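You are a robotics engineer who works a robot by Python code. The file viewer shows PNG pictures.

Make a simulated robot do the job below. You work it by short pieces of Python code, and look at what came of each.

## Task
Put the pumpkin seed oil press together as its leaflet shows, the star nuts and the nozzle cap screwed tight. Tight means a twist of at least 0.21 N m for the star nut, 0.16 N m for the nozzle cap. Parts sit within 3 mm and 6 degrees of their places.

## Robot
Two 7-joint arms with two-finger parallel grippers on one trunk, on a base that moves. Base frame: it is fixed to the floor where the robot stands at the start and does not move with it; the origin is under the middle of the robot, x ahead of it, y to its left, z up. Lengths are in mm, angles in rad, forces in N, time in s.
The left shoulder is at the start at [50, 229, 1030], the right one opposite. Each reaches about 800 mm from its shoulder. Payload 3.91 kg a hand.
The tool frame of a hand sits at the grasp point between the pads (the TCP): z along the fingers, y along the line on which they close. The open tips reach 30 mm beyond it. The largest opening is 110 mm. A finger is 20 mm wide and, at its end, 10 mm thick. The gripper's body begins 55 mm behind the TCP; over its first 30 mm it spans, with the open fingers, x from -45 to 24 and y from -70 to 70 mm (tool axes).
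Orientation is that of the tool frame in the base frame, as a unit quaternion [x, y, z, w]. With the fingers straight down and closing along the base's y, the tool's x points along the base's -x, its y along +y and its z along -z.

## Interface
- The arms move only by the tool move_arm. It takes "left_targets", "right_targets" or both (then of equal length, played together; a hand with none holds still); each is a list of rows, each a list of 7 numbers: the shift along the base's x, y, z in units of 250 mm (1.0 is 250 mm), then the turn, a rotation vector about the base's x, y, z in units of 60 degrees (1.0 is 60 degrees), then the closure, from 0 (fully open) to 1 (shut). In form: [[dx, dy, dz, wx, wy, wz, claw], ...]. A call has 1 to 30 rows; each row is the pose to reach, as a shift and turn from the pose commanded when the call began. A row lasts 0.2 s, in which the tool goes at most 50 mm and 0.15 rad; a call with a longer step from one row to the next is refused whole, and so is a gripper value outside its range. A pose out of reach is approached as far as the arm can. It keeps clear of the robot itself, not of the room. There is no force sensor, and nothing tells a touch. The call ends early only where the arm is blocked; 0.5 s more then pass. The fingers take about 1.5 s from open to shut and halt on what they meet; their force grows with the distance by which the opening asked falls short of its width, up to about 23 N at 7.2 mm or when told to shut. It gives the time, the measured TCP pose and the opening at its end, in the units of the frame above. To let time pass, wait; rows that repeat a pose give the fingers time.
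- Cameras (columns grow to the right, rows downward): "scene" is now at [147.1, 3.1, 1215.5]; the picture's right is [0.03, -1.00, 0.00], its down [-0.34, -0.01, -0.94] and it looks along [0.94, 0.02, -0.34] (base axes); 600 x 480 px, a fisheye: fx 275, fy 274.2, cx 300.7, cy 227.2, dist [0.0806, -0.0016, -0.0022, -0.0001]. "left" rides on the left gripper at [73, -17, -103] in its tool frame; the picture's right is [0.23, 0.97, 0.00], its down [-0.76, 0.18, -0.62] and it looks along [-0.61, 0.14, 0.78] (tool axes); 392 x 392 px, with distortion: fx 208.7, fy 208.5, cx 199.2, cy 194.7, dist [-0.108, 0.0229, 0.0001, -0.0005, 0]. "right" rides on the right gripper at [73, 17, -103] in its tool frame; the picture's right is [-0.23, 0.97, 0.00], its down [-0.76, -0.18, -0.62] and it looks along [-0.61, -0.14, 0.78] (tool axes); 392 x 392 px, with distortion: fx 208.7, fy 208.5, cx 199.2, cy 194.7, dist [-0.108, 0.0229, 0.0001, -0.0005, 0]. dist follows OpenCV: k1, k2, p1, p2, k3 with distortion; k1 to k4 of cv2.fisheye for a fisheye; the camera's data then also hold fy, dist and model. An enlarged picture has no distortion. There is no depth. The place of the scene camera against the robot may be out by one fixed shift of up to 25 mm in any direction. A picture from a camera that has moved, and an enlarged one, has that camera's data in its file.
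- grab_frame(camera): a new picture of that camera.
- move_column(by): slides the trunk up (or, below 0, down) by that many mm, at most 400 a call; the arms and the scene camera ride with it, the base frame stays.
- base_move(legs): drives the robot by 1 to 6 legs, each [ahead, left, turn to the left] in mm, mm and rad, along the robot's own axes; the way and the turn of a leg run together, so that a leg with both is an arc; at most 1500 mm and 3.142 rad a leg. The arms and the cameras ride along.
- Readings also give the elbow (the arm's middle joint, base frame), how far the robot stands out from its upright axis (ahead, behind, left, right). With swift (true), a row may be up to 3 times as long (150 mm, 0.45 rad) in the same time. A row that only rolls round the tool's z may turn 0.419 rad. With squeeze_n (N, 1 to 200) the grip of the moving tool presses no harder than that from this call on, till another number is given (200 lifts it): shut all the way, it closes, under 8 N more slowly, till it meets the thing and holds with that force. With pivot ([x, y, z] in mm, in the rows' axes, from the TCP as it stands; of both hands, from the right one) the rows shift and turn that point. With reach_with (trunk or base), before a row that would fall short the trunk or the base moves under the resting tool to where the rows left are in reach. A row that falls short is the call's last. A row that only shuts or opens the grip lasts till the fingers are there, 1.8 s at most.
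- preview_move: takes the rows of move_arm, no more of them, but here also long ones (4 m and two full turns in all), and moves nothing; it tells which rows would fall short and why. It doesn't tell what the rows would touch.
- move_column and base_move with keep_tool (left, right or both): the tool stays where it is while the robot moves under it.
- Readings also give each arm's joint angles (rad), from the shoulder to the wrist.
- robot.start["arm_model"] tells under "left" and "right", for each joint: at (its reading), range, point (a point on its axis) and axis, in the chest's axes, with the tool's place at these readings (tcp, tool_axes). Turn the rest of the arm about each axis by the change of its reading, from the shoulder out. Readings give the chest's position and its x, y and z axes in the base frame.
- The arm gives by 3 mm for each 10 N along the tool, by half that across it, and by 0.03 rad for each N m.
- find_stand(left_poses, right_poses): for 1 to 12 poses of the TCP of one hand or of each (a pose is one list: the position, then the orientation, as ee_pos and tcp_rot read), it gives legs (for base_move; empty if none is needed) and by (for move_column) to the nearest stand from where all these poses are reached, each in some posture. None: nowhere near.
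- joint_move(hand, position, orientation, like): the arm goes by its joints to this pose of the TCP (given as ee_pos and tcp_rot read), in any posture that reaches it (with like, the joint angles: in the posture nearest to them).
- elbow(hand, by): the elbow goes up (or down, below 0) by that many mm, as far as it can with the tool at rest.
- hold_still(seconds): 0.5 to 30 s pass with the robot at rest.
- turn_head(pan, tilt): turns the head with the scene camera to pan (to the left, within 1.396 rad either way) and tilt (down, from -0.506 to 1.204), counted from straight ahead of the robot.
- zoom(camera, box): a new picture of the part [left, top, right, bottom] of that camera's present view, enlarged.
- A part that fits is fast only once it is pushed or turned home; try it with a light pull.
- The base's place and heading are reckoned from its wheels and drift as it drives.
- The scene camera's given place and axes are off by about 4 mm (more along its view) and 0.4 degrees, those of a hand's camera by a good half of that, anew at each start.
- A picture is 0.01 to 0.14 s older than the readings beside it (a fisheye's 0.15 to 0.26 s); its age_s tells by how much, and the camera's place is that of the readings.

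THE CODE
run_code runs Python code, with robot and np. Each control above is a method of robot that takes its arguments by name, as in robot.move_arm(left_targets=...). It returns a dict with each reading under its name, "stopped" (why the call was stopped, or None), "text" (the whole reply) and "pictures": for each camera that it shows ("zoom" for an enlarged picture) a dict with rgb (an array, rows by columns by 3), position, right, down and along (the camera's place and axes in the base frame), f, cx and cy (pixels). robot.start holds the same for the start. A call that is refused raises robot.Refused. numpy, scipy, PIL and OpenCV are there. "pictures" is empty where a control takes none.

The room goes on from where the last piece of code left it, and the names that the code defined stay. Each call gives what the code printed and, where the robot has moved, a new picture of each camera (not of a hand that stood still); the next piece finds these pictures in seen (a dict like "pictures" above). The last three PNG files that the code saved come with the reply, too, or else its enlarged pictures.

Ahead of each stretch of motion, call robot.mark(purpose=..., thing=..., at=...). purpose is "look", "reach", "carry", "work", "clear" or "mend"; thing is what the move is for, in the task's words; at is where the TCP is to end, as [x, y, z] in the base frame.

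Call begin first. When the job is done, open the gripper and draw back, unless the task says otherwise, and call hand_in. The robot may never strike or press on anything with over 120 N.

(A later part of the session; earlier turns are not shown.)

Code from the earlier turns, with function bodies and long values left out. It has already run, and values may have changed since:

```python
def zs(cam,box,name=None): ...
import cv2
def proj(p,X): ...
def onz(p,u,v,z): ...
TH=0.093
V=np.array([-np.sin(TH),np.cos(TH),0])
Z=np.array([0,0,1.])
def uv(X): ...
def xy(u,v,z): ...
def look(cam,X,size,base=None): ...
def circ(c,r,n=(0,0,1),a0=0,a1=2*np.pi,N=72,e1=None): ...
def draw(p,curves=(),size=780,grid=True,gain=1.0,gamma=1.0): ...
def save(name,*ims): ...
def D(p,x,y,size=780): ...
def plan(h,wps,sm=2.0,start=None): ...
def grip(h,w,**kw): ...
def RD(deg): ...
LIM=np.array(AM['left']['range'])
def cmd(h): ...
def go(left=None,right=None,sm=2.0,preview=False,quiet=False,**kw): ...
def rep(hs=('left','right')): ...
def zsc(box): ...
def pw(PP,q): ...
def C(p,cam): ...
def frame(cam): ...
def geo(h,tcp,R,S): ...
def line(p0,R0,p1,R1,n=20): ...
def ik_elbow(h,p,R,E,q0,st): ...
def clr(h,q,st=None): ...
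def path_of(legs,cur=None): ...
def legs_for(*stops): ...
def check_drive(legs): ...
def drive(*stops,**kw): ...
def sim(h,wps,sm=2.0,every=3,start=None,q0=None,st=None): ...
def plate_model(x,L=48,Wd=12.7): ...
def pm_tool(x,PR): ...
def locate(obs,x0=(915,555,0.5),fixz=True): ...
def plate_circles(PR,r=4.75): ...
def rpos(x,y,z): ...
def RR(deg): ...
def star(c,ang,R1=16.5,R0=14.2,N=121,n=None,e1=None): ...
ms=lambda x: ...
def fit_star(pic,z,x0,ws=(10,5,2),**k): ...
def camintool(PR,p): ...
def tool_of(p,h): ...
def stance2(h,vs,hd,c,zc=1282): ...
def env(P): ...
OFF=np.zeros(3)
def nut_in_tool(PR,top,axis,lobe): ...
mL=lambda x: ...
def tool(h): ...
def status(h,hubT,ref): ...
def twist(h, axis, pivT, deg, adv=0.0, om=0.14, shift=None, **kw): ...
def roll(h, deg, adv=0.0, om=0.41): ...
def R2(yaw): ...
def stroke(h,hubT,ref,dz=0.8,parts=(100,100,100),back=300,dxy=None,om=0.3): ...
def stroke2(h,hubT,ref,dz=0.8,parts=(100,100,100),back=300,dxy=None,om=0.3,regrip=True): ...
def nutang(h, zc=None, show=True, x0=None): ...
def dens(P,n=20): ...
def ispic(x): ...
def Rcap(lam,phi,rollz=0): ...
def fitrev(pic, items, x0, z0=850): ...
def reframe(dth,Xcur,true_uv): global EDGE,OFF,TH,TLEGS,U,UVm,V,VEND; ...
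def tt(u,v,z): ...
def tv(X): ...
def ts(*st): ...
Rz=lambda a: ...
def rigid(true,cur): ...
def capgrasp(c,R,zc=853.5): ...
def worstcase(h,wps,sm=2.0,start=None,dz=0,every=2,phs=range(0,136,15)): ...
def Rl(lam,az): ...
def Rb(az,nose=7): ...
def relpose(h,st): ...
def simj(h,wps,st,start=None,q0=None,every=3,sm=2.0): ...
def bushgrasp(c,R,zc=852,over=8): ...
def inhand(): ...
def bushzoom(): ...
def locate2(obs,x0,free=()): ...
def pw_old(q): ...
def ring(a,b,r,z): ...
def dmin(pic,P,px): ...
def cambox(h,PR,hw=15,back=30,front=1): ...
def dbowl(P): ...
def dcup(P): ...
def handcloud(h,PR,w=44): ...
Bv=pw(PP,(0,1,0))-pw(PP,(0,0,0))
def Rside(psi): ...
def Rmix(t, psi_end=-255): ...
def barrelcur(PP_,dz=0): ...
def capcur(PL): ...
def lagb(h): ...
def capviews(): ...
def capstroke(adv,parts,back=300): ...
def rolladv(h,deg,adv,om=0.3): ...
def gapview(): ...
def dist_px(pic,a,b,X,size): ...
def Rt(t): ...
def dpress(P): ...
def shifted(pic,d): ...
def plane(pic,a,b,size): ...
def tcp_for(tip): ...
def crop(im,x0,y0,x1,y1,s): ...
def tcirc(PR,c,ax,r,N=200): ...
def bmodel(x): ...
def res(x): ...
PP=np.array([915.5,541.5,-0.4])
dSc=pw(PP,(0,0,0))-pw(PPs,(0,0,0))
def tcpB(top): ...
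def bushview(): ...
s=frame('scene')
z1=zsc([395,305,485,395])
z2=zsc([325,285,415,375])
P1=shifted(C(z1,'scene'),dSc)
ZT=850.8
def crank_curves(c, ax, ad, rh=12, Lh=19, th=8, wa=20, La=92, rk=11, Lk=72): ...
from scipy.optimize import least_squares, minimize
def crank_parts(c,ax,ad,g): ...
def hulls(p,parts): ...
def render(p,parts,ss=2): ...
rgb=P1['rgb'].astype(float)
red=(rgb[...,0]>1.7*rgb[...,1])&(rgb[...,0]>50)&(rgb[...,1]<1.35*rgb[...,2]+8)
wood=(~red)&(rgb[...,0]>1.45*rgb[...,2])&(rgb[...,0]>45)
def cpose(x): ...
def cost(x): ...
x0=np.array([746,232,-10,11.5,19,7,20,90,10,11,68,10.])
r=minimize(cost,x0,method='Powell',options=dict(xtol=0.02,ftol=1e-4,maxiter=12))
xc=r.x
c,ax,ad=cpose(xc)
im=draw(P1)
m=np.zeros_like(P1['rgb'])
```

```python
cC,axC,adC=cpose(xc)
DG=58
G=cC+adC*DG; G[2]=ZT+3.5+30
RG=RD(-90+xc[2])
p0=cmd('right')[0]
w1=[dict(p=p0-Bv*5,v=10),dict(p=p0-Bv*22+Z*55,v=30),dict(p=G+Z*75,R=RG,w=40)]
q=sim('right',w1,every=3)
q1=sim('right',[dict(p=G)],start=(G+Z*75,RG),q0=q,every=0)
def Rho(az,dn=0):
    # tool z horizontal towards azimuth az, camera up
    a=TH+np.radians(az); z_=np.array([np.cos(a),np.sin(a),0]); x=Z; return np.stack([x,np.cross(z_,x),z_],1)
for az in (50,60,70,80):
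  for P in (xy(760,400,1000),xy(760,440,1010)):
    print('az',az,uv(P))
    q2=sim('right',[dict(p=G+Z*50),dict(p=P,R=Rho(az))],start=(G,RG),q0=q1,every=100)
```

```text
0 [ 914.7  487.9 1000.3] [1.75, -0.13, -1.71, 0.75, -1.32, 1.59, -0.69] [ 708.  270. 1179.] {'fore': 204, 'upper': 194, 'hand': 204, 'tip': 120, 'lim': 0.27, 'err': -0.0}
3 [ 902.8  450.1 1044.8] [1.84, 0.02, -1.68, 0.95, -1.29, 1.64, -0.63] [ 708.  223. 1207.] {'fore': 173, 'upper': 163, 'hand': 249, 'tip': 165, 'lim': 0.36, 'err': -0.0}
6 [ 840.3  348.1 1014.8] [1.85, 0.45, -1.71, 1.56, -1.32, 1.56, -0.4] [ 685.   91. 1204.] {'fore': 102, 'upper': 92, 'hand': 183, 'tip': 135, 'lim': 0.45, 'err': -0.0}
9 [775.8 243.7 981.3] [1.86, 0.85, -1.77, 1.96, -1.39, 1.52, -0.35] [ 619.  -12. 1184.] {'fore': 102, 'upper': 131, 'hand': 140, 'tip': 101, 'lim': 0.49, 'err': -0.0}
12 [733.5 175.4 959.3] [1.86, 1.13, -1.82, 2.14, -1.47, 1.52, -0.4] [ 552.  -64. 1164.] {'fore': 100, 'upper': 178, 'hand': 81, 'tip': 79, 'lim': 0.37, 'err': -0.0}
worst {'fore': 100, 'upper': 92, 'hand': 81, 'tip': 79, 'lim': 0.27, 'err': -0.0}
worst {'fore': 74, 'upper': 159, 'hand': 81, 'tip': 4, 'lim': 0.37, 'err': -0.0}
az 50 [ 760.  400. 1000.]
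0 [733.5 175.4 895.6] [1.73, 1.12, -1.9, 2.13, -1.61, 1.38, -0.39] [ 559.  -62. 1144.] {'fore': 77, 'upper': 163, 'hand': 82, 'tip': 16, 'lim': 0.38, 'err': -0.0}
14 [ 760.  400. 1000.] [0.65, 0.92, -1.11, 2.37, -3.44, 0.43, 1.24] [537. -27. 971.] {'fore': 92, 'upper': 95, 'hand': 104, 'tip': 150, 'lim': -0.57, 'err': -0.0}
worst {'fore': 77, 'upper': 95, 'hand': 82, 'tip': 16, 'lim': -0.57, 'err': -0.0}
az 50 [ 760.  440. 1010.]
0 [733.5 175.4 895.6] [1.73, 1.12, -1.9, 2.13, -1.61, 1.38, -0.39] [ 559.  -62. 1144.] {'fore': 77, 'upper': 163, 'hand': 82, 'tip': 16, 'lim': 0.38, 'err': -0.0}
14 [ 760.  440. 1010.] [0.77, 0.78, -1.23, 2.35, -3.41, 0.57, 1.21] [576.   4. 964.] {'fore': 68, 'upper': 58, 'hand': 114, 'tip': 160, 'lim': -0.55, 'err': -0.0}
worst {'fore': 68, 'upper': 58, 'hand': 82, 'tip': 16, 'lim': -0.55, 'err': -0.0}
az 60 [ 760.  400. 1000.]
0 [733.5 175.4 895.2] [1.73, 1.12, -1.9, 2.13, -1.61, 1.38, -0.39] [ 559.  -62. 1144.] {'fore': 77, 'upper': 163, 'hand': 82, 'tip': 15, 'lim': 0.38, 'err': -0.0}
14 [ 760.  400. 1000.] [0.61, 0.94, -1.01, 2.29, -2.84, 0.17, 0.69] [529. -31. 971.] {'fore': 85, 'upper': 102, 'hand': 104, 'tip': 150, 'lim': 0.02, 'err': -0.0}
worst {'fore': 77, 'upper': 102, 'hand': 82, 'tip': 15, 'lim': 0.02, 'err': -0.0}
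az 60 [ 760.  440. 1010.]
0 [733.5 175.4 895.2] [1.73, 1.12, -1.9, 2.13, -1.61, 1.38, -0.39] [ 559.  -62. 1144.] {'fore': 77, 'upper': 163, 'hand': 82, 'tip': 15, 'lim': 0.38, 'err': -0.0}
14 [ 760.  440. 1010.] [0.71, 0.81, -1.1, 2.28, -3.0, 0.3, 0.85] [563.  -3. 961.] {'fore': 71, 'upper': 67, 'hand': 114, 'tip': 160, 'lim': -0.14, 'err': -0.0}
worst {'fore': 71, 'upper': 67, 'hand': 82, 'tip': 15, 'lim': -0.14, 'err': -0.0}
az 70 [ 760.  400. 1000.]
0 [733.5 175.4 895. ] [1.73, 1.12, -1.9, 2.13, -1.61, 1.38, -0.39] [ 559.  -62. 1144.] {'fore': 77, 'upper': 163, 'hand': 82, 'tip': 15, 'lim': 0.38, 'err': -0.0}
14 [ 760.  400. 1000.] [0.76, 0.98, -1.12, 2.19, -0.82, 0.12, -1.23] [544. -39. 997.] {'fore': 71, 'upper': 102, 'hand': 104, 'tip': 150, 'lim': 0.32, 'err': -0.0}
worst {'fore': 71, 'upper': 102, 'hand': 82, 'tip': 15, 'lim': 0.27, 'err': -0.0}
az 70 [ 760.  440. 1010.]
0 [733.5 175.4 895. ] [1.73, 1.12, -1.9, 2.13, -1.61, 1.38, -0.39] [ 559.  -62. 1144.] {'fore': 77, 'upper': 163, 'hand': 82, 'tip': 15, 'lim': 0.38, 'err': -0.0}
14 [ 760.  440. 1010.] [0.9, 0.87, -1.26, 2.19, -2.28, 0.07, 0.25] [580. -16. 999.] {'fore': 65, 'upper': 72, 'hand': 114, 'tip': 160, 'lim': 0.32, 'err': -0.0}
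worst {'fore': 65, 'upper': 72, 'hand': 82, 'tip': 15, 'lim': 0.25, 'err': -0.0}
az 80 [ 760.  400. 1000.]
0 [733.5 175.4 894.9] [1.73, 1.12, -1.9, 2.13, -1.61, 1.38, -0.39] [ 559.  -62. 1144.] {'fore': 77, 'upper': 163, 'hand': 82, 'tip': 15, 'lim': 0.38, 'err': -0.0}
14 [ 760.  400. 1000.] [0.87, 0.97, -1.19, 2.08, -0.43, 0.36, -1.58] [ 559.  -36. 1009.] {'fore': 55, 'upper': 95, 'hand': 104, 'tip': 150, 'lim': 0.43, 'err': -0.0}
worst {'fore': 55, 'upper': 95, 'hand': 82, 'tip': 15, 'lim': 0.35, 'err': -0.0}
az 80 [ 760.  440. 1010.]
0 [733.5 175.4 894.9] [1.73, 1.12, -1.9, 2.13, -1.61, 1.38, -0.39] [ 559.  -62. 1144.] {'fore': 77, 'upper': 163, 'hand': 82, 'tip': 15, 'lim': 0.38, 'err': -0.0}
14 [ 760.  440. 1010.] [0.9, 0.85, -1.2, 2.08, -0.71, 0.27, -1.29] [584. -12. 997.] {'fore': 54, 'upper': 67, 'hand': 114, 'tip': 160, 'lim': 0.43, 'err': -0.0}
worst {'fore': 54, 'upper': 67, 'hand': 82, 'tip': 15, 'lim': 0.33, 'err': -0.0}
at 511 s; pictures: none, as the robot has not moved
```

```python
def hoframe(s,phi):
    a=TH+np.radians(s); ax=np.array([np.cos(a),np.sin(a),0]); h=np.array([np.sin(a),-np.cos(a),0]); f=np.radians(phi)
    ad=h*np.cos(f)-Z*np.sin(f); zr=-Z*np.cos(f)-h*np.sin(f)
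    Rr=np.stack([-ad,np.cross(zr,-ad),zr],1); Rl_=np.stack([ax,np.cross(ad,ax),ad],1); return ax,ad,Rr,Rl_
print(np.abs(hoframe(xc[2],0)[2]-RG).max(), np.abs(hoframe(0,90)[3]-RD(180)).max())
EZ=G[2]-cC[2]   # TCP is this far behind the arm's centre line
Rins=RD(270+PP[2])
for s_,phi,H in ((-10,45,xy(770,450,1000)),(-10,60,xy(770,450,1010)),(0,55,xy(780,430,1020)),(0,45,xy(780,430,1020))):
    ax,ad,Rr,Rl_=hoframe(s_,phi); Pr=H+ad*DG-Rr[:,2]*EZ; Pl=H+ax*13-ad*15
    print('==',s_,phi,uv(H),uv(Pr).round(),uv(Pl).round())
    q2=sim('right',[dict(p=G+Z*50),dict(p=Pr,R=Rr)],start=(G,RG),q0=q1,every=100)
    q3=sim('left',[dict(p=Pl-ad*60,R=Rl_),dict(p=Pl)],every=100)
    q4=sim('left',[dict(p=pw(PP,(0,-105,995)),R=Rins)],start=(Pl,Rl_),q0=q3,every=4)
```

```text
3.191891195797325e-16 2.7755575615628914e-16
== -10 45 [ 770.  450. 1000.] [760. 395. 974.] [ 785.  458. 1011.]
0 [733.5 175.4 895.2] [1.73, 1.12, -1.9, 2.13, -1.61, 1.38, -0.39] [ 559.  -62. 1144.] {'fore': 77, 'upper': 163, 'hand': 82, 'tip': 15, 'lim': 0.38, 'err': -0.0}
8 [760.3 394.9 973.9] [1.6, 0.87, -1.67, 2.12, -1.44, 0.72, -0.22] [ 624.  -15. 1131.] {'fore': 88, 'upper': 100, 'hand': 137, 'tip': 103, 'lim': 0.4, 'err': -0.0}
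worst {'fore': 77, 'upper': 100, 'hand': 82, 'tip': 15, 'lim': 0.37, 'err': -0.0}
0 [ 776.4  698.  1127.4] [2.05, 0.95, -1.58, 1.77, -1.19, 1.87, 0.11] [ 582.  907. 1218.] {'fore': 343, 'upper': 612, 'hand': 330, 'tip': 247, 'lim': 0.13, 'err': -0.0}
10 [ 784.6  458.2 1010.6] [1.65, 0.7, -1.61, 1.81, -0.98, 0.96, 0.76] [ 657.  851. 1146.] {'fore': 251, 'upper': 237, 'hand': 157, 'tip': 118, 'lim': 0.7, 'err': -0.0}
worst {'fore': 251, 'upper': 237, 'hand': 157, 'tip': 118, 'lim': 0.13, 'err': -0.0}
0 [ 787.   457.7 1010.3] [1.66, 0.69, -1.62, 1.81, -0.99, 0.95, 0.8] [ 658.  850. 1149.] {'fore': 254, 'upper': 240, 'hand': 158, 'tip': 118, 'lim': 0.7, 'err': -0.0}
4 [ 821.6  451.1 1006.2] [1.83, 0.58, -1.79, 1.76, -1.12, 0.9, 1.39] [ 669.  821. 1193.] {'fore': 280, 'upper': 276, 'hand': 166, 'tip': 115, 'lim': 0.76, 'err': -0.0}
8 [ 859.   444.  1001.7] [1.96, 0.38, -1.93, 1.57, -1.15, 1.0, 1.93] [ 684.  763. 1232.] {'fore': 296, 'upper': 299, 'hand': 179, 'tip': 114, 'lim': 0.63, 'err': -0.0}
12 [896.5 436.8 997.2] [1.97, 0.12, -2.03, 1.22, -1.04, 1.23, 2.28] [ 697.  686. 1240.] {'fore': 303, 'upper': 304, 'hand': 193, 'tip': 115, 'lim': 0.52, 'err': -0.0}
15 [914.7 433.3 995. ] [1.92, -0.03, -2.07, 0.95, -0.98, 1.4, 2.39] [ 701.  641. 1226.] {'fore': 271, 'upper': 294, 'hand': 199, 'tip': 115, 'lim': 0.38, 'err': -0.0}
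worst {'fore': 254, 'upper': 240, 'hand': 158, 'tip': 114, 'lim': 0.38, 'err': -0.0}
== -10 60 [ 770.  450. 1010.] [762. 403. 970.] [ 784.  455. 1023.]
0 [733.5 175.4 895.1] [1.73, 1.12, -1.9, 2.13, -1.61, 1.38, -0.39] [ 559.  -62. 1144.] {'fore': 77, 'upper': 163, 'hand': 82, 'tip': 15, 'lim': 0.38, 'err': -0.0}
10 [761.8 403.5 970.3] [1.46, 0.94, -1.66, 2.12, -1.32, 0.45, -0.46] [ 607.  -29. 1102.] {'fore': 75, 'upper': 100, 'hand': 113, 'tip': 105, 'lim': 0.39, 'err': -0.0}
worst {'fore': 75, 'upper': 100, 'hand': 82, 'tip': 15, 'lim': 0.36, 'err': -0.0}
0 [ 776.4  696.5 1127.9] [2.05, 0.95, -1.58, 1.77, -1.19, 1.88, 0.12] [ 583.  906. 1219.] {'fore': 344, 'upper': 611, 'hand': 331, 'tip': 247, 'lim': 0.13, 'err': -0.0}
9 [ 784.1  455.1 1023. ] [1.78, 0.58, -1.64, 1.78, -1.1, 1.14, 0.96] [ 672.  821. 1182.] {'fore': 287, 'upper': 267, 'hand': 191, 'tip': 132, 'lim': 0.73, 'err': -0.0}
worst {'fore': 287, 'upper': 267, 'hand': 191, 'tip': 132, 'lim': 0.13, 'err': -0.0}
0 [ 786.7  454.7 1022.4] [1.78, 0.58, -1.65, 1.78, -1.11, 1.13, 0.99] [ 672.  819. 1184.] {'fore': 289, 'upper': 268, 'hand': 190, 'tip': 131, 'lim': 0.74, 'err': -0.0}
4 [ 824.3  448.4 1014.4] [1.88, 0.46, -1.77, 1.67, -1.18, 1.12, 1.51] [ 681.  788. 1210.] {'fore': 307, 'upper': 283, 'hand': 191, 'tip': 126, 'lim': 0.79, 'err': -0.0}
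8 [ 864.5  441.7 1005.8] [1.93, 0.28, -1.89, 1.45, -1.17, 1.19, 1.98] [ 693.  735. 1230.] {'fore': 308, 'upper': 297, 'hand': 195, 'tip': 121, 'lim': 0.68, 'err': -0.0}
12 [904.8 435.  997.1] [1.91, 0.06, -1.98, 1.08, -1.08, 1.37, 2.34] [ 703.  666. 1224.] {'fore': 285, 'upper': 293, 'hand': 198, 'tip': 116, 'lim': 0.46, 'err': -0.0}
14 [914.7 433.3 995. ] [1.89, -0.01, -2.0, 0.95, -1.05, 1.43, 2.41] [ 704.  646. 1217.] {'fore': 271, 'upper': 288, 'hand': 199, 'tip': 115, 'lim': 0.39, 'err': -0.0}
worst {'fore': 271, 'upper': 268, 'hand': 190, 'tip': 115, 'lim': 0.39, 'err': -0.0}
== 0 55 [ 780.  430. 1020.] [780. 379. 985.] [ 793.  439. 1032.]
0 [733.5 175.4 894.1] [1.73, 1.12, -1.9, 2.13, -1.62, 1.37, -0.39] [ 559.  -62. 1144.] {'fore': 77, 'upper': 162, 'hand': 82, 'tip': 14, 'lim': 0.38, 'err': -0.0}
10 [780.  379.5 984.6] [1.48, 0.92, -1.57, 1.96, -1.0, 0.75, -0.83] [ 612.  -25. 1108.] {'fore': 62, 'upper': 99, 'hand': 134, 'tip': 117, 'lim': 0.56, 'err': -0.0}
worst {'fore': 62, 'upper': 99, 'hand': 82, 'tip': 14, 'lim': 0.37, 'err': -0.0}
0 [ 776.5  697.1 1128.4] [2.05, 0.95, -1.58, 1.77, -1.19, 1.88, 0.12] [ 582.  907. 1219.] {'fore': 344, 'upper': 611, 'hand': 331, 'tip': 248, 'lim': 0.13, 'err': -0.0}
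10 [ 793.   438.6 1032.3] [1.79, 0.59, -1.65, 1.81, -1.14, 1.0, 1.15] [ 670.  822. 1185.] {'fore': 290, 'upper': 269, 'hand': 193, 'tip': 140, 'lim': 0.7, 'err': -0.0}
worst {'fore': 290, 'upper': 269, 'hand': 193, 'tip': 140, 'lim': 0.13, 'err': -0.0}
0 [ 795.6  438.5 1031.5] [1.8, 0.58, -1.66, 1.81, -1.15, 1.0, 1.18] [ 671.  820. 1187.] {'fore': 292, 'upper': 271, 'hand': 193, 'tip': 139, 'lim': 0.71, 'err': -0.0}
4 [ 833.5  436.8 1019.9] [1.91, 0.45, -1.8, 1.68, -1.22, 1.04, 1.7] [ 681.  783. 1218.] {'fore': 309, 'upper': 289, 'hand': 193, 'tip': 130, 'lim': 0.77, 'err': -0.0}
8 [ 874.2  435.1 1007.4] [1.95, 0.24, -1.91, 1.41, -1.17, 1.18, 2.13] [ 694.  723. 1234.] {'fore': 310, 'upper': 300, 'hand': 196, 'tip': 122, 'lim': 0.64, 'err': -0.0}
12 [912.1 433.4 995.8] [1.9, 0.01, -1.99, 0.99, -1.06, 1.41, 2.4] [ 704.  651. 1220.] {'fore': 275, 'upper': 290, 'hand': 199, 'tip': 115, 'lim': 0.41, 'err': -0.0}
13 [914.7 433.3 995. ] [1.89, -0.01, -2.0, 0.95, -1.05, 1.43, 2.41] [ 704.  646. 1217.] {'fore': 271, 'upper': 288, 'hand': 199, 'tip': 115, 'lim': 0.39, 'err': -0.0}
worst {'fore': 271, 'upper': 271, 'hand': 192, 'tip': 115, 'lim': 0.39, 'err': -0.0}
== 0 45 [ 780.  430. 1020.] [780. 374. 994.] [ 793.  441. 1031.]
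0 [733.5 175.4 895.5] [1.73, 1.12, -1.9, 2.13, -1.61, 1.38, -0.39] [ 559.  -62. 1144.] {'fore': 77, 'upper': 163, 'hand': 82, 'tip': 16, 'lim': 0.38, 'err': -0.0}
8 [780.  374.1 993.9] [1.6, 0.87, -1.6, 1.96, -1.12, 0.88, -0.65] [ 622.  -16. 1132.] {'fore': 75, 'upper': 102, 'hand': 157, 'tip': 123, 'lim': 0.55, 'err': -0.0}
worst {'fore': 75, 'upper': 102, 'hand': 82, 'tip': 16, 'lim': 0.38, 'err': -0.0}
0 [ 776.4  698.4 1128.3] [2.05, 0.95, -1.58, 1.77, -1.19, 1.88, 0.12] [ 582.  907. 1218.] {'fore': 344, 'upper': 612, 'hand': 331, 'tip': 248, 'lim': 0.13, 'err': -0.0}
11 [ 793.   440.6 1030.6] [1.72, 0.67, -1.63, 1.86, -1.08, 0.85, 1.04] [ 660.  845. 1164.] {'fore': 269, 'upper': 252, 'hand': 177, 'tip': 138, 'lim': 0.66, 'err': -0.0}
worst {'fore': 269, 'upper': 252, 'hand': 177, 'tip': 138, 'lim': 0.13, 'err': -0.0}
0 [ 795.4  440.5 1029.9] [1.73, 0.67, -1.65, 1.85, -1.1, 0.85, 1.08] [ 660.  843. 1167.] {'fore': 272, 'upper': 255, 'hand': 177, 'tip': 137, 'lim': 0.66, 'err': -0.0}
4 [ 830.3  438.4 1019.7] [1.89, 0.53, -1.81, 1.76, -1.21, 0.88, 1.65] [ 672.  807. 1211.] {'fore': 296, 'upper': 291, 'hand': 181, 'tip': 128, 'lim': 0.75, 'err': -0.0}
8 [ 868.   436.1 1008.7] [1.97, 0.31, -1.93, 1.52, -1.17, 1.05, 2.09] [ 687.  744. 1239.] {'fore': 306, 'upper': 304, 'hand': 190, 'tip': 122, 'lim': 0.63, 'err': -0.0}
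12 [905.8 433.8 997.6] [1.94, 0.05, -2.02, 1.09, -1.04, 1.33, 2.36] [ 700.  665. 1231.] {'fore': 286, 'upper': 298, 'hand': 198, 'tip': 116, 'lim': 0.46, 'err': -0.0}
14 [914.7 433.3 995. ] [1.91, -0.02, -2.04, 0.95, -1.01, 1.41, 2.4] [ 703.  643. 1222.] {'fore': 271, 'upper': 291, 'hand': 199, 'tip': 115, 'lim': 0.38, 'err': -0.0}
worst {'fore': 271, 'upper': 255, 'hand': 177, 'tip': 115, 'lim': 0.38, 'err': -0.0}
at 511 s; pictures: none, as the robot has not moved
```

```python
p0=cmd('right')[0]
robot.mark(purpose='clear',thing='bush',at=(p0-Bv*25+Z*50).tolist())
robot.mark(purpose='reach',thing='crank',at=G.tolist())
w1=[dict(p=p0-Bv*9,v=8),dict(p=p0-Bv*24+Z*52,v=30),dict(p=G+Z*55,R=RG,w=36)]
r=go(right=w1)
pr=frame('right'); zb=zsc([255,200,315,260])
gC=[xc[3]]+list(xc[4:])
im=draw(pr)
for hq in hulls(pr,crank_parts(cC,axC,adC,gC)): cv2.polylines(im,[(((hq+.5)*780/392-.5)*16).astype(np.int32)],True,(0,255,0),1,cv2.LINE_AA,4)
save('a.png',im,draw(zb))
```

```text
right uvz [731.3 175.1 939.5] err [-2.3 -0.3  0.2] roterr deg [-0.2  0.1  0.2] w 35.4 j [1.84, 1.13, -1.87, 2.14, -1.51, 1.47, -0.4] elb [ 554.6  -64.2 1161.5]
t 513.9 chest [ 357.2  439.  1128.3]
at 514 s; pictures: scene, right, a.png
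```

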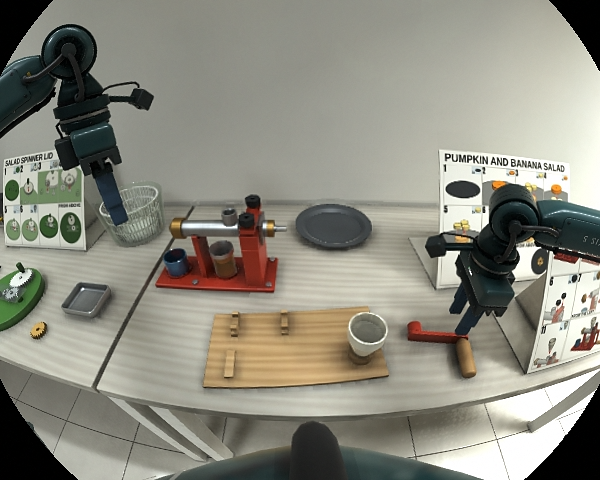

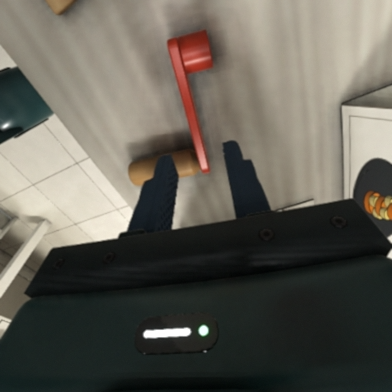

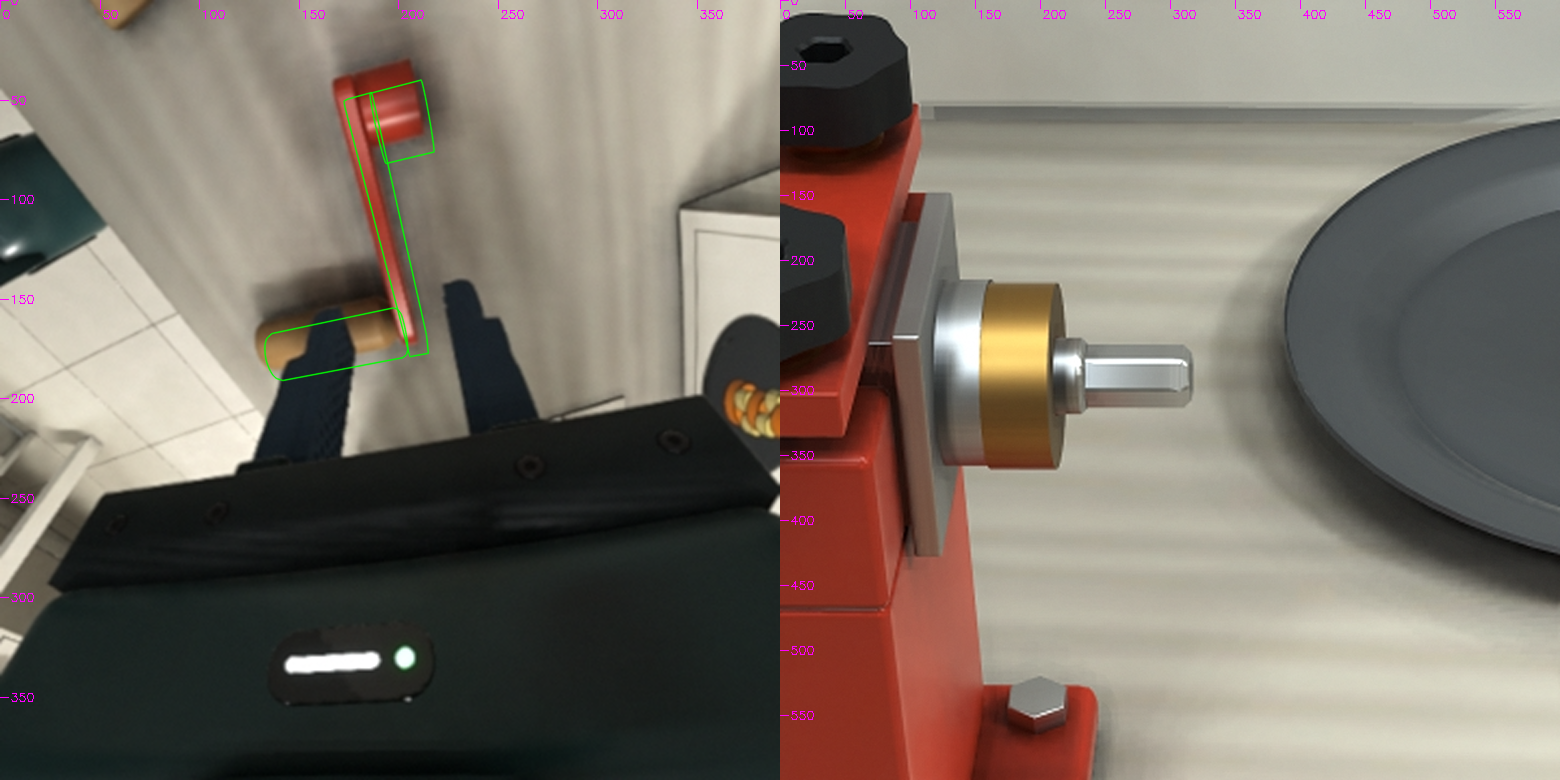

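```python
zr=zs('right',[100,15,280,195])
rgb=zr['rgb'].astype(float)
def masks(p):
    rgb=p['rgb'].astype(float)
    red=(rgb[...,0]>1.55*rgb[...,1])&(rgb[...,0]>50)&(rgb[...,1]<1.25*rgb[...,2]+8)
    wood=(~red)&(rgb[...,0]>1.5*rgb[...,2])&(rgb[...,0]>45)
    dark=(rgb.max(2)<62)&(rgb[...,2]>=rgb[...,0])
    return red,wood,cv2.dilate(dark.astype(np.uint8),np.ones((5,5)))>0
red2,wood2,dark2=masks(zr)
def cost2(x):
    c,ax,ad=cpose(x); h_,a_,k_=render(zr,crank_parts(c,ax,ad,[x[3]]+list(x[4:])))
    mr=np.maximum(h_,a_); k_=k_*(1-mr)
    return (np.abs(mr-red2)*~dark2).sum()+0.5*(np.abs(k_-wood2)*~dark2).sum()
x0=xc.copy(); x0[:2]+=(-3,7)
r=minimize(cost2,x0,method='Powell',options=dict(xtol=0.02,ftol=1e-4,maxiter=12)); xh=r.x; print(xh.round(1),r.fun)
cH,axH,adH=cpose(xh); gH=[xh[3]]+list(xh[4:])
def over(p,c,ax,ad,g,im=None,size=780,col=(0,255,0),**kw):
    im=draw(p,size=size,**kw) if im is None else im; k=size/p['rgb'].shape[1]
    for hq in hulls(p,crank_parts(c,ax,ad,g)): cv2.polylines(im,[(((hq+.5)*k-.5)*16).astype(np.int32)],True,col,1,cv2.LINE_AA,4)
    return im
m=np.zeros_like(zr['rgb']); m[red2]=(255,0,0); m[wood2]=(255,255,0); m[dark2]=(0,0,255)
save('a.png',over(zr,cH,axH,adH,gH),cv2.resize(m,(780,780)))
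print(uv(tool('right')[0]),uv(cmd('right')[0]))
```

```text
[741.5 240.  -10.3  12.6  21.6   6.3  19.4  89.6  10.7  12.6  69.4  12.6] 3169.4555017301036
[732.5 176.3 940.2] [733.5 175.4 939.3]
at 514 s; pictures: a.png
```

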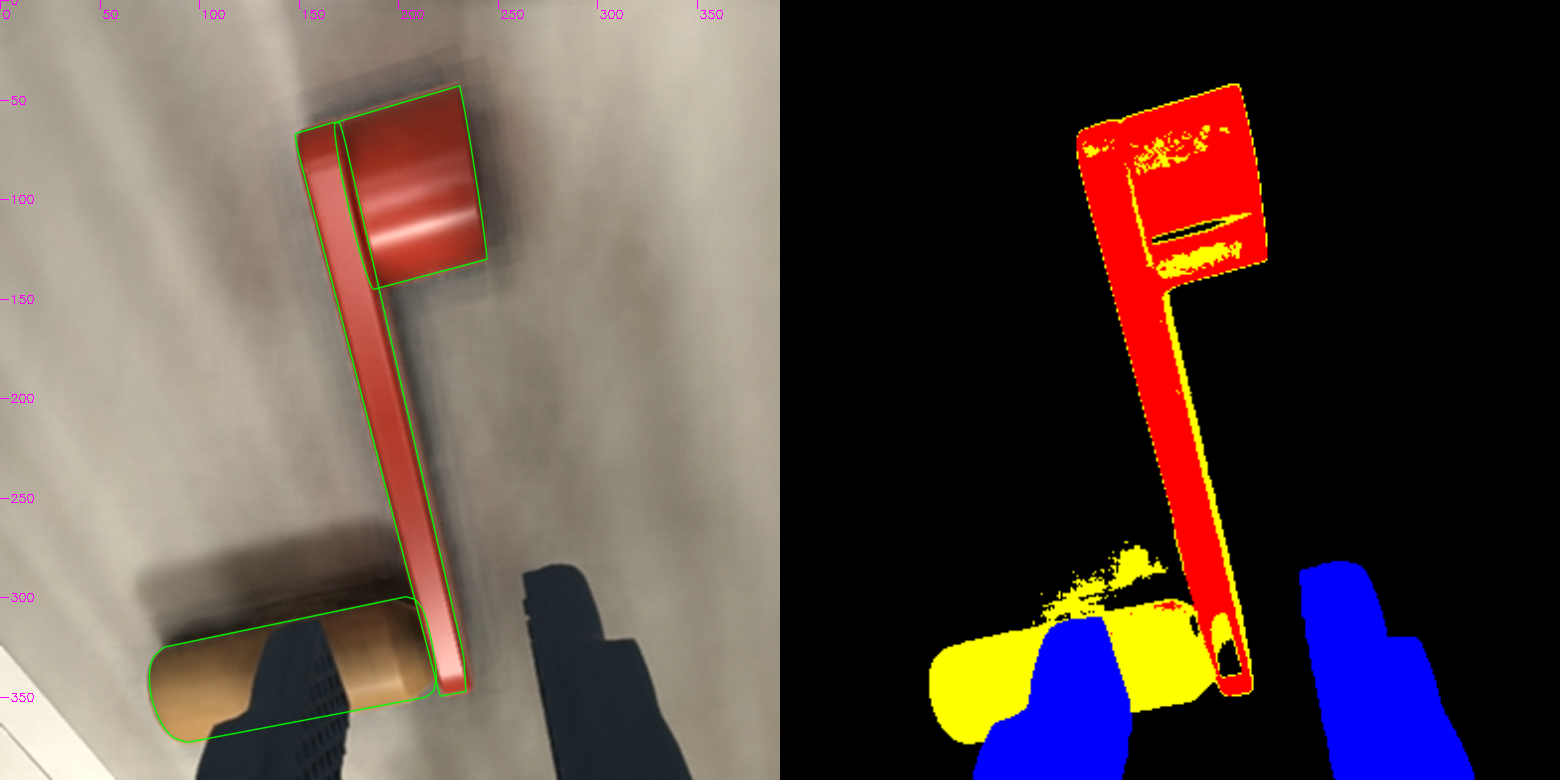

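```python
xh2=xh.copy(); xh2[0]+=0.8
cC,axC,adC=cpose(xh2); gC=[12.5,20,8,20,90,10.5,12.5,69,11]
DG=50; G=cC+adC*DG; G[2]=ZT+4+30; RG=RD(-90+xh[2])
off=cmd('right')[0]-tool('right')[0]
robot.mark(purpose='reach',thing='crank',at=G.tolist())
go(right=[dict(p=G+off+Z*25,R=RG,v=22),dict(p=G+off,w=26,v=14)])
grip('right',0,squeeze_n=200)
zr=zs('right',[90,10,290,210])
save('a.png',over(zr,cC,axC,adC,gC),draw(zsc([395,290,485,380])))
rep(['right'])
```

```text
right uvz [733.1 190.4 884. ] err [-1.3  0.5  0.1] roterr deg [-0.3 -0.2 -0.2] w 26.2 j [1.76, 1.07, -1.96, 2.14, -1.62, 1.33, -0.33] elb [ 572.7  -53.4 1149.1]
t 515.9 chest [ 357.2  437.7 1123.4]
right width 7.6
right uvz [733.1 190.4 883.9] err [-1.3  0.5 -0. ] roterr deg [-0.3 -0.2 -0.2] w 7.6 j [1.76, 1.07, -1.96, 2.14, -1.62, 1.33, -0.33] elb [ 572.7  -53.4 1149.1]
t 516.7 chest [ 357.3  437.7 1123.4]
at 517 s; pictures: scene, right, a.png
```

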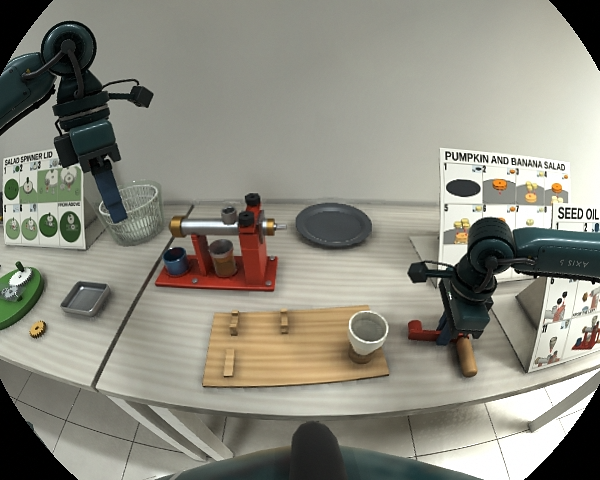

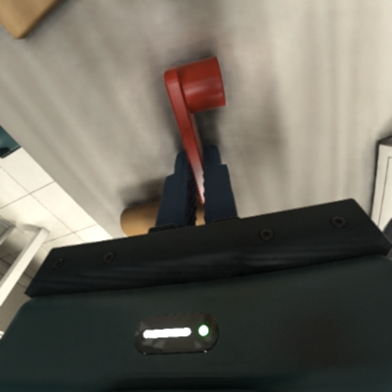

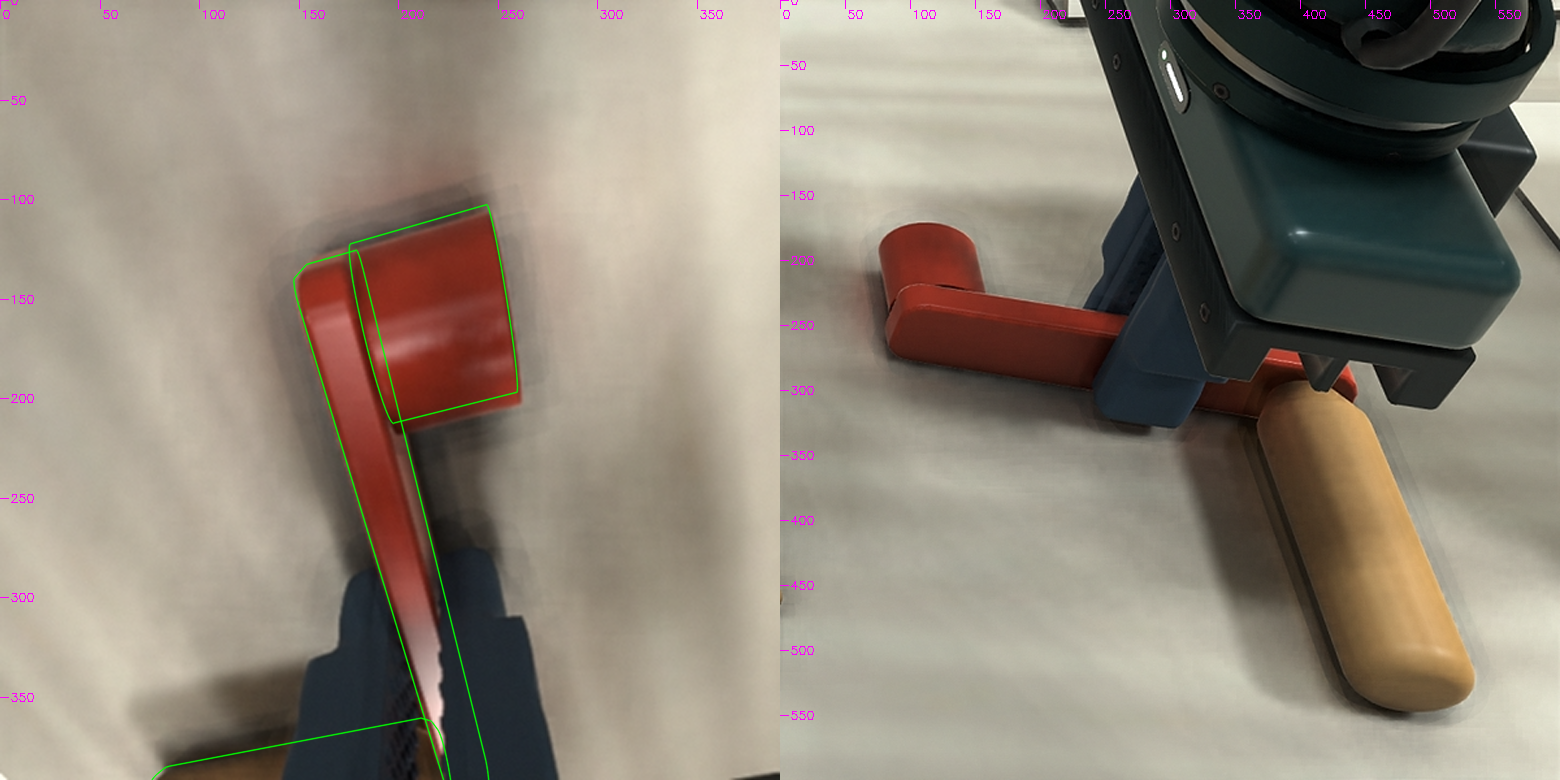

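```python
PR=tool('right'); cC2=cC+adC*1.0
KR=(PR[1].T@(cC2-PR[0]),PR[1].T@axC,PR[1].T@adC); print([k.round(3) for k in KR])
def crank_in(PR,K): return PR[0]+PR[1]@K[0],PR[1]@K[1],PR[1]@K[2]
H=xy(785,440,1045); ax,ad,Rr,Rl_=hoframe(-5,50)
Pr=H-Rr@KR[0]; Pl=H+ax*13-ad*16
p0=cmd('right')[0]
wr=[dict(p=p0+Z*20,v=18),dict(p=p0+Z*85+V*20,v=36),dict(p=Pr,R=Rr,v=40)]
wl=[dict(t=3),dict(p=Pl-ad*62,R=Rl_,w=50,t=8)]
HOP=xy(707,355,930)
def dhop(P):
    d=P-HOP; r_=np.hypot(d[:,0],d[:,1]); return np.hypot(np.maximum(r_-31,0),np.maximum(d[:,2],0))
rr=plan('right',wr,start=cmd('right'))[1]; rl=plan('left',wl,start=cmd('left'))[1]
from scipy.spatial.distance import cdist
for i in range(max(len(rr),len(rl))):
    a=rr[min(i,len(rr)-1)]; b=rl[min(i,len(rl)-1)]
    A=(a[0],a[1].as_matrix()); B=(b[0],b[1].as_matrix())
    ck=np.vstack(crank_parts(*crank_in(A,KR),gC)); hr=np.vstack(handcloud('right',A,8)); hl=np.vstack(handcloud('left',B,b[2]))
    print(i,'crank-hop',dhop(ck).min().round(),'hand-hop',dhop(hr).min().round(),'hands',cdist(hr,hl).min().round(),'crank-left',cdist(ck,hl).min().round(),'left-press',dpress(hl).min().round())
q2=sim('right',wr,every=100); q3=sim('left',wl,every=100)
print(cdist(np.vstack(handcloud('right',(Pr,Rr),8)),np.vstack(handcloud('left',(Pl,Rl_),50))).min())
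```

```text
[array([50.4, -0.3, 22.6]), array([0., 1., 0.]), array([-1.,  0.,  0.])]
0 crank-hop 78.0 hand-hop 84.0 hands 395.0 crank-left 479.0 left-press 141.0
1 crank-hop 77.0 hand-hop 93.0 hands 387.0 crank-left 471.0 left-press 141.0
2 crank-hop 71.0 hand-hop 110.0 hands 371.0 crank-left 454.0 left-press 141.0
3 crank-hop 59.0 hand-hop 101.0 hands 345.0 crank-left 424.0 left-press 139.0
4 crank-hop 46.0 hand-hop 81.0 hands 310.0 crank-left 375.0 left-press 135.0
5 crank-hop 42.0 hand-hop 58.0 hands 273.0 crank-left 315.0 left-press 130.0
6 crank-hop 53.0 hand-hop 45.0 hands 239.0 crank-left 256.0 left-press 111.0
7 crank-hop 31.0 hand-hop 43.0 hands 207.0 crank-left 200.0 left-press 90.0
8 crank-hop 22.0 hand-hop 48.0 hands 174.0 crank-left 145.0 left-press 73.0
9 crank-hop 28.0 hand-hop 61.0 hands 138.0 crank-left 95.0 left-press 65.0
10 crank-hop 32.0 hand-hop 74.0 hands 107.0 crank-left 61.0 left-press 61.0
11 crank-hop 33.0 hand-hop 80.0 hands 88.0 crank-left 48.0 left-press 60.0
12 crank-hop 33.0 hand-hop 80.0 hands 81.0 crank-left 48.0 left-press 61.0
0 [734.4 190.  888.1] [1.77, 1.07, -1.96, 2.13, -1.61, 1.34, -0.34] [ 572.  -53. 1148.] {'fore': 80, 'upper': 153, 'hand': 92, 'tip': 8, 'lim': 0.38, 'err': -0.0}
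11 [ 781.   390.5 1020.9] [1.64, 0.88, -1.59, 2.0, -1.12, 0.78, -0.52] [ 621.  -17. 1139.] {'fore': 85, 'upper': 106, 'hand': 166, 'tip': 152, 'lim': 0.51, 'err': -0.0}
worst {'fore': 80, 'upper': 106, 'hand': 92, 'tip': 8, 'lim': 0.37, 'err': -0.0}
0 [ 775.9  704.9 1130. ] [2.09, 0.95, -1.61, 1.76, -1.19, 1.89, 0.08] [ 578.  908. 1220.] {'fore': 345, 'upper': 616, 'hand': 334, 'tip': 250, 'lim': 0.12, 'err': -0.0}
12 [ 802.3  488.8 1104.8] [1.87, 0.71, -1.57, 1.72, -0.89, 1.17, 0.89] [ 644.  854. 1197.] {'fore': 302, 'upper': 285, 'hand': 259, 'tip': 211, 'lim': 0.8, 'err': -0.0}
worst {'fore': 302, 'upper': 285, 'hand': 259, 'tip': 211, 'lim': 0.12, 'err': -0.0}
40.797324106785965
at 517 s; pictures: none, as the robot has not moved
```

```python
H=xy(785,440,1055); Pr=H-Rr@KR[0]; Pl=H+ax*13-ad*16
wr=[dict(p=p0+Z*20,v=18),dict(p=p0+Z*115+V*25,v=38),dict(p=Pr,R=Rr,v=40)]
wl=[dict(t=3.5),dict(p=Pl-ad*45,R=Rl_,w=48,t=8.5)]
robot.mark(purpose='carry',thing='crank',at=Pr.tolist())
go(right=wr,left=wl)
cK=crank_in(tool('right'),KR)
zr=zs('right',[90,10,290,210]); zl=look('left',cK[0]+cK[2]*20,150)
s=frame('scene'); zc=look('scene',cK[0]+cK[2]*20,200,base=s); zc['hd']=s['hd']
save('a.png',over(zr,*cK,gC),over(zl,*cK,gC))
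save('b.png',over(C(zc,'scene'),*cK,gC))
```

```text
left uvz [ 798.7  479.  1101.6] err [-2.7  1.1 -0.1] roterr deg [-0.  -0.3  0.1] w 47.5 j [1.87, 0.68, -1.57, 1.73, -0.91, 1.14, 0.92] elb [ 648.9  848.5 1199.1]
right uvz [ 780.9  390.1 1031.1] err [-0.2 -0.4  0.2] roterr deg [-0.2 -0.1  0.1] w 7.6 j [1.65, 0.88, -1.56, 2.0, -1.12, 0.81, -0.51] elb [ 619.7  -15.1 1142.5]
t 519.9 chest [ 356.6  437.7 1124.1]
at 520 s; pictures: scene, right, left, a.png, b.png
```

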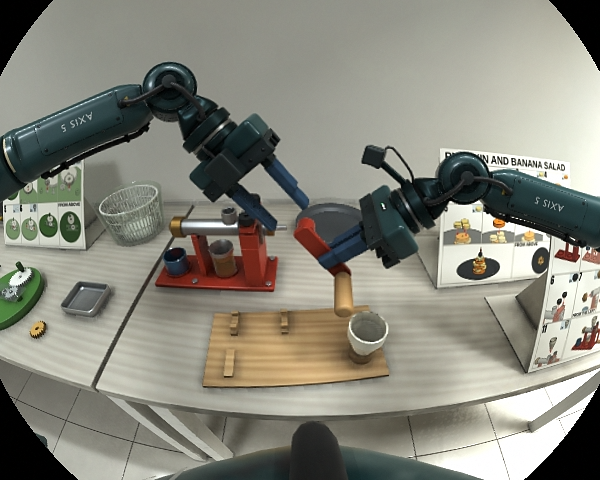

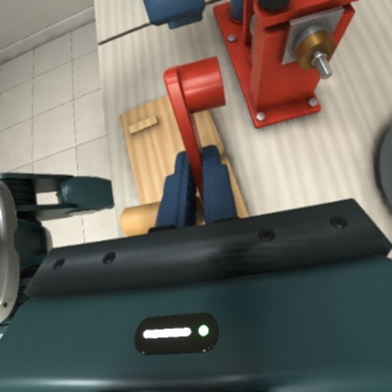

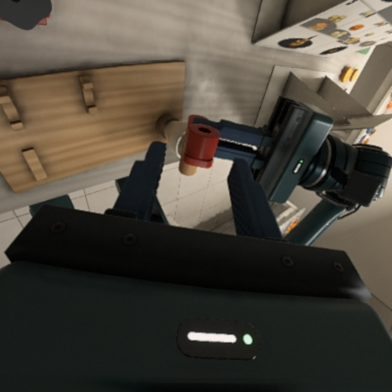

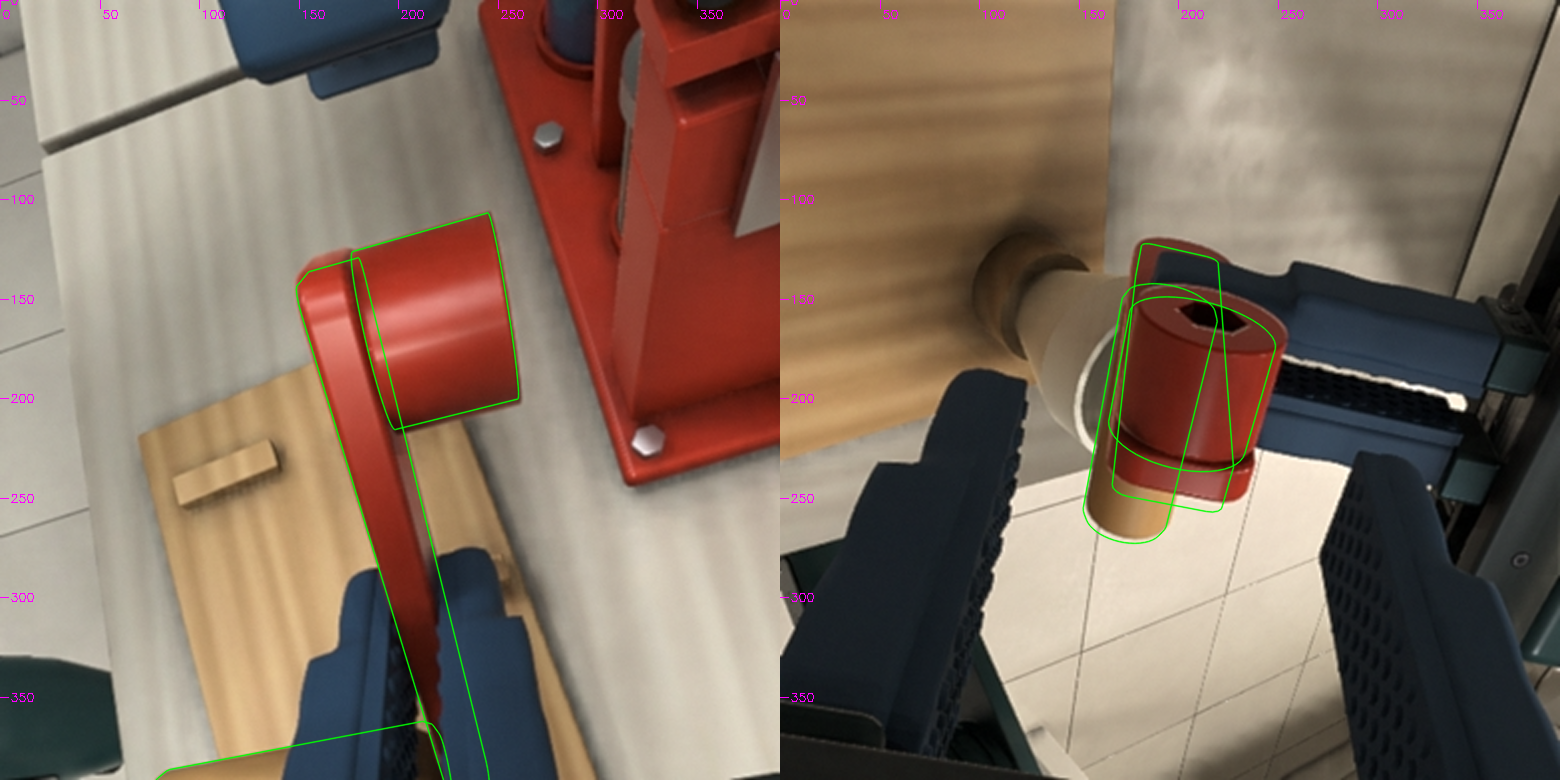

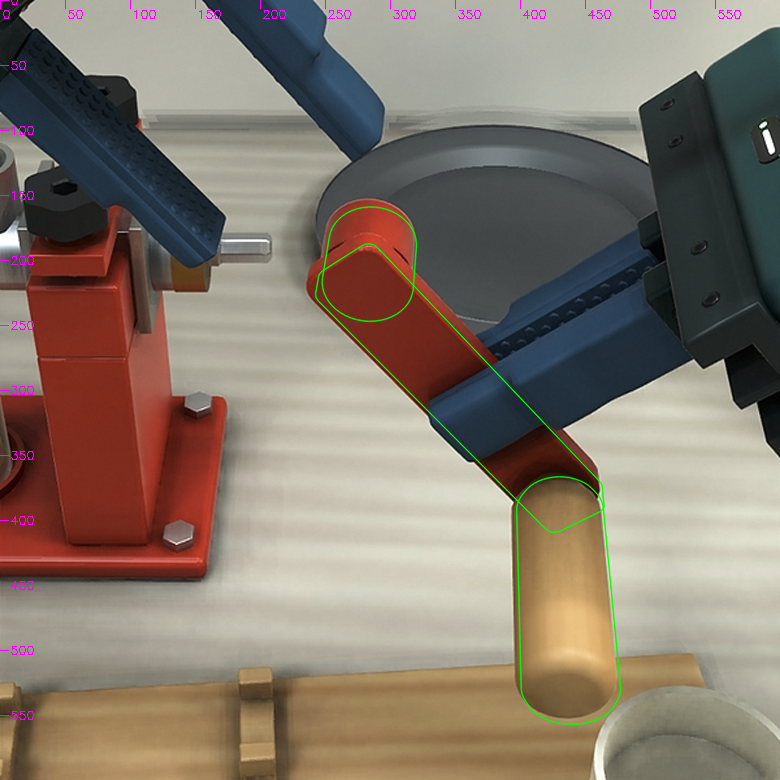

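```python
def crank_parts(c,ax,ad,g):
    rh,Lh,th,wa,La,ea,rk,Lk,e0=g
    e=np.cross(ax,ad)
    hub=np.vstack([circ(c+ax*(th/2+Lh),rh,ax,N=48),circ(c+ax*th/2,rh,ax,N=48)])
    rr=4.5; cor=[]
    for d,sd in((-e0+rr,-1),(La+ea-rr,1)):
        for sw in(1,-1):
            for t in np.linspace(0,np.pi/2,5):
                for s_ in(1,-1): cor.append(c+ax*s_*th/2+ad*(d+sd*rr*np.cos(t))+e*sw*(wa/2-rr+rr*np.sin(t)))
    k=c+ad*La
    hd=np.vstack([circ(k-ax*(th/2+1+dd),rk-dr,ax,N=48) for dd,dr in((0,3),(1,1),(3,0),(Lk-3,0),(Lk-1,1),(Lk,3))])
    return hub,np.array(cor),hd
zl2=look('left',cK[0]+cK[1]*8+cK[2]*15,75)
gC=[12.5,20,8,24,90,12.5,12.5,69,12.5]
def hexc(c,ax,ad,af,off=0):
    e=np.cross(ax,ad); return np.array([c+af/2/np.cos(np.pi/6)*(ad*np.cos(t)+e*np.sin(t)) for t in np.radians(30+off+60*np.arange(7))])
save('a.png',draw(zl2,gamma=0.7),draw(zl2,[circ(cK[0]+cK[1]*24,12.5,cK[1]),hexc(cK[0]+cK[1]*24,cK[1],cK[2],10.5)],gamma=0.7))
zc2=zsc([285,205,365,285]); save('b.png',draw(zc2,gamma=0.8),over(C(zc2,'scene'),*cK,gC,gamma=0.8))
```

```text
at 520 s; pictures: a.png, b.png
```

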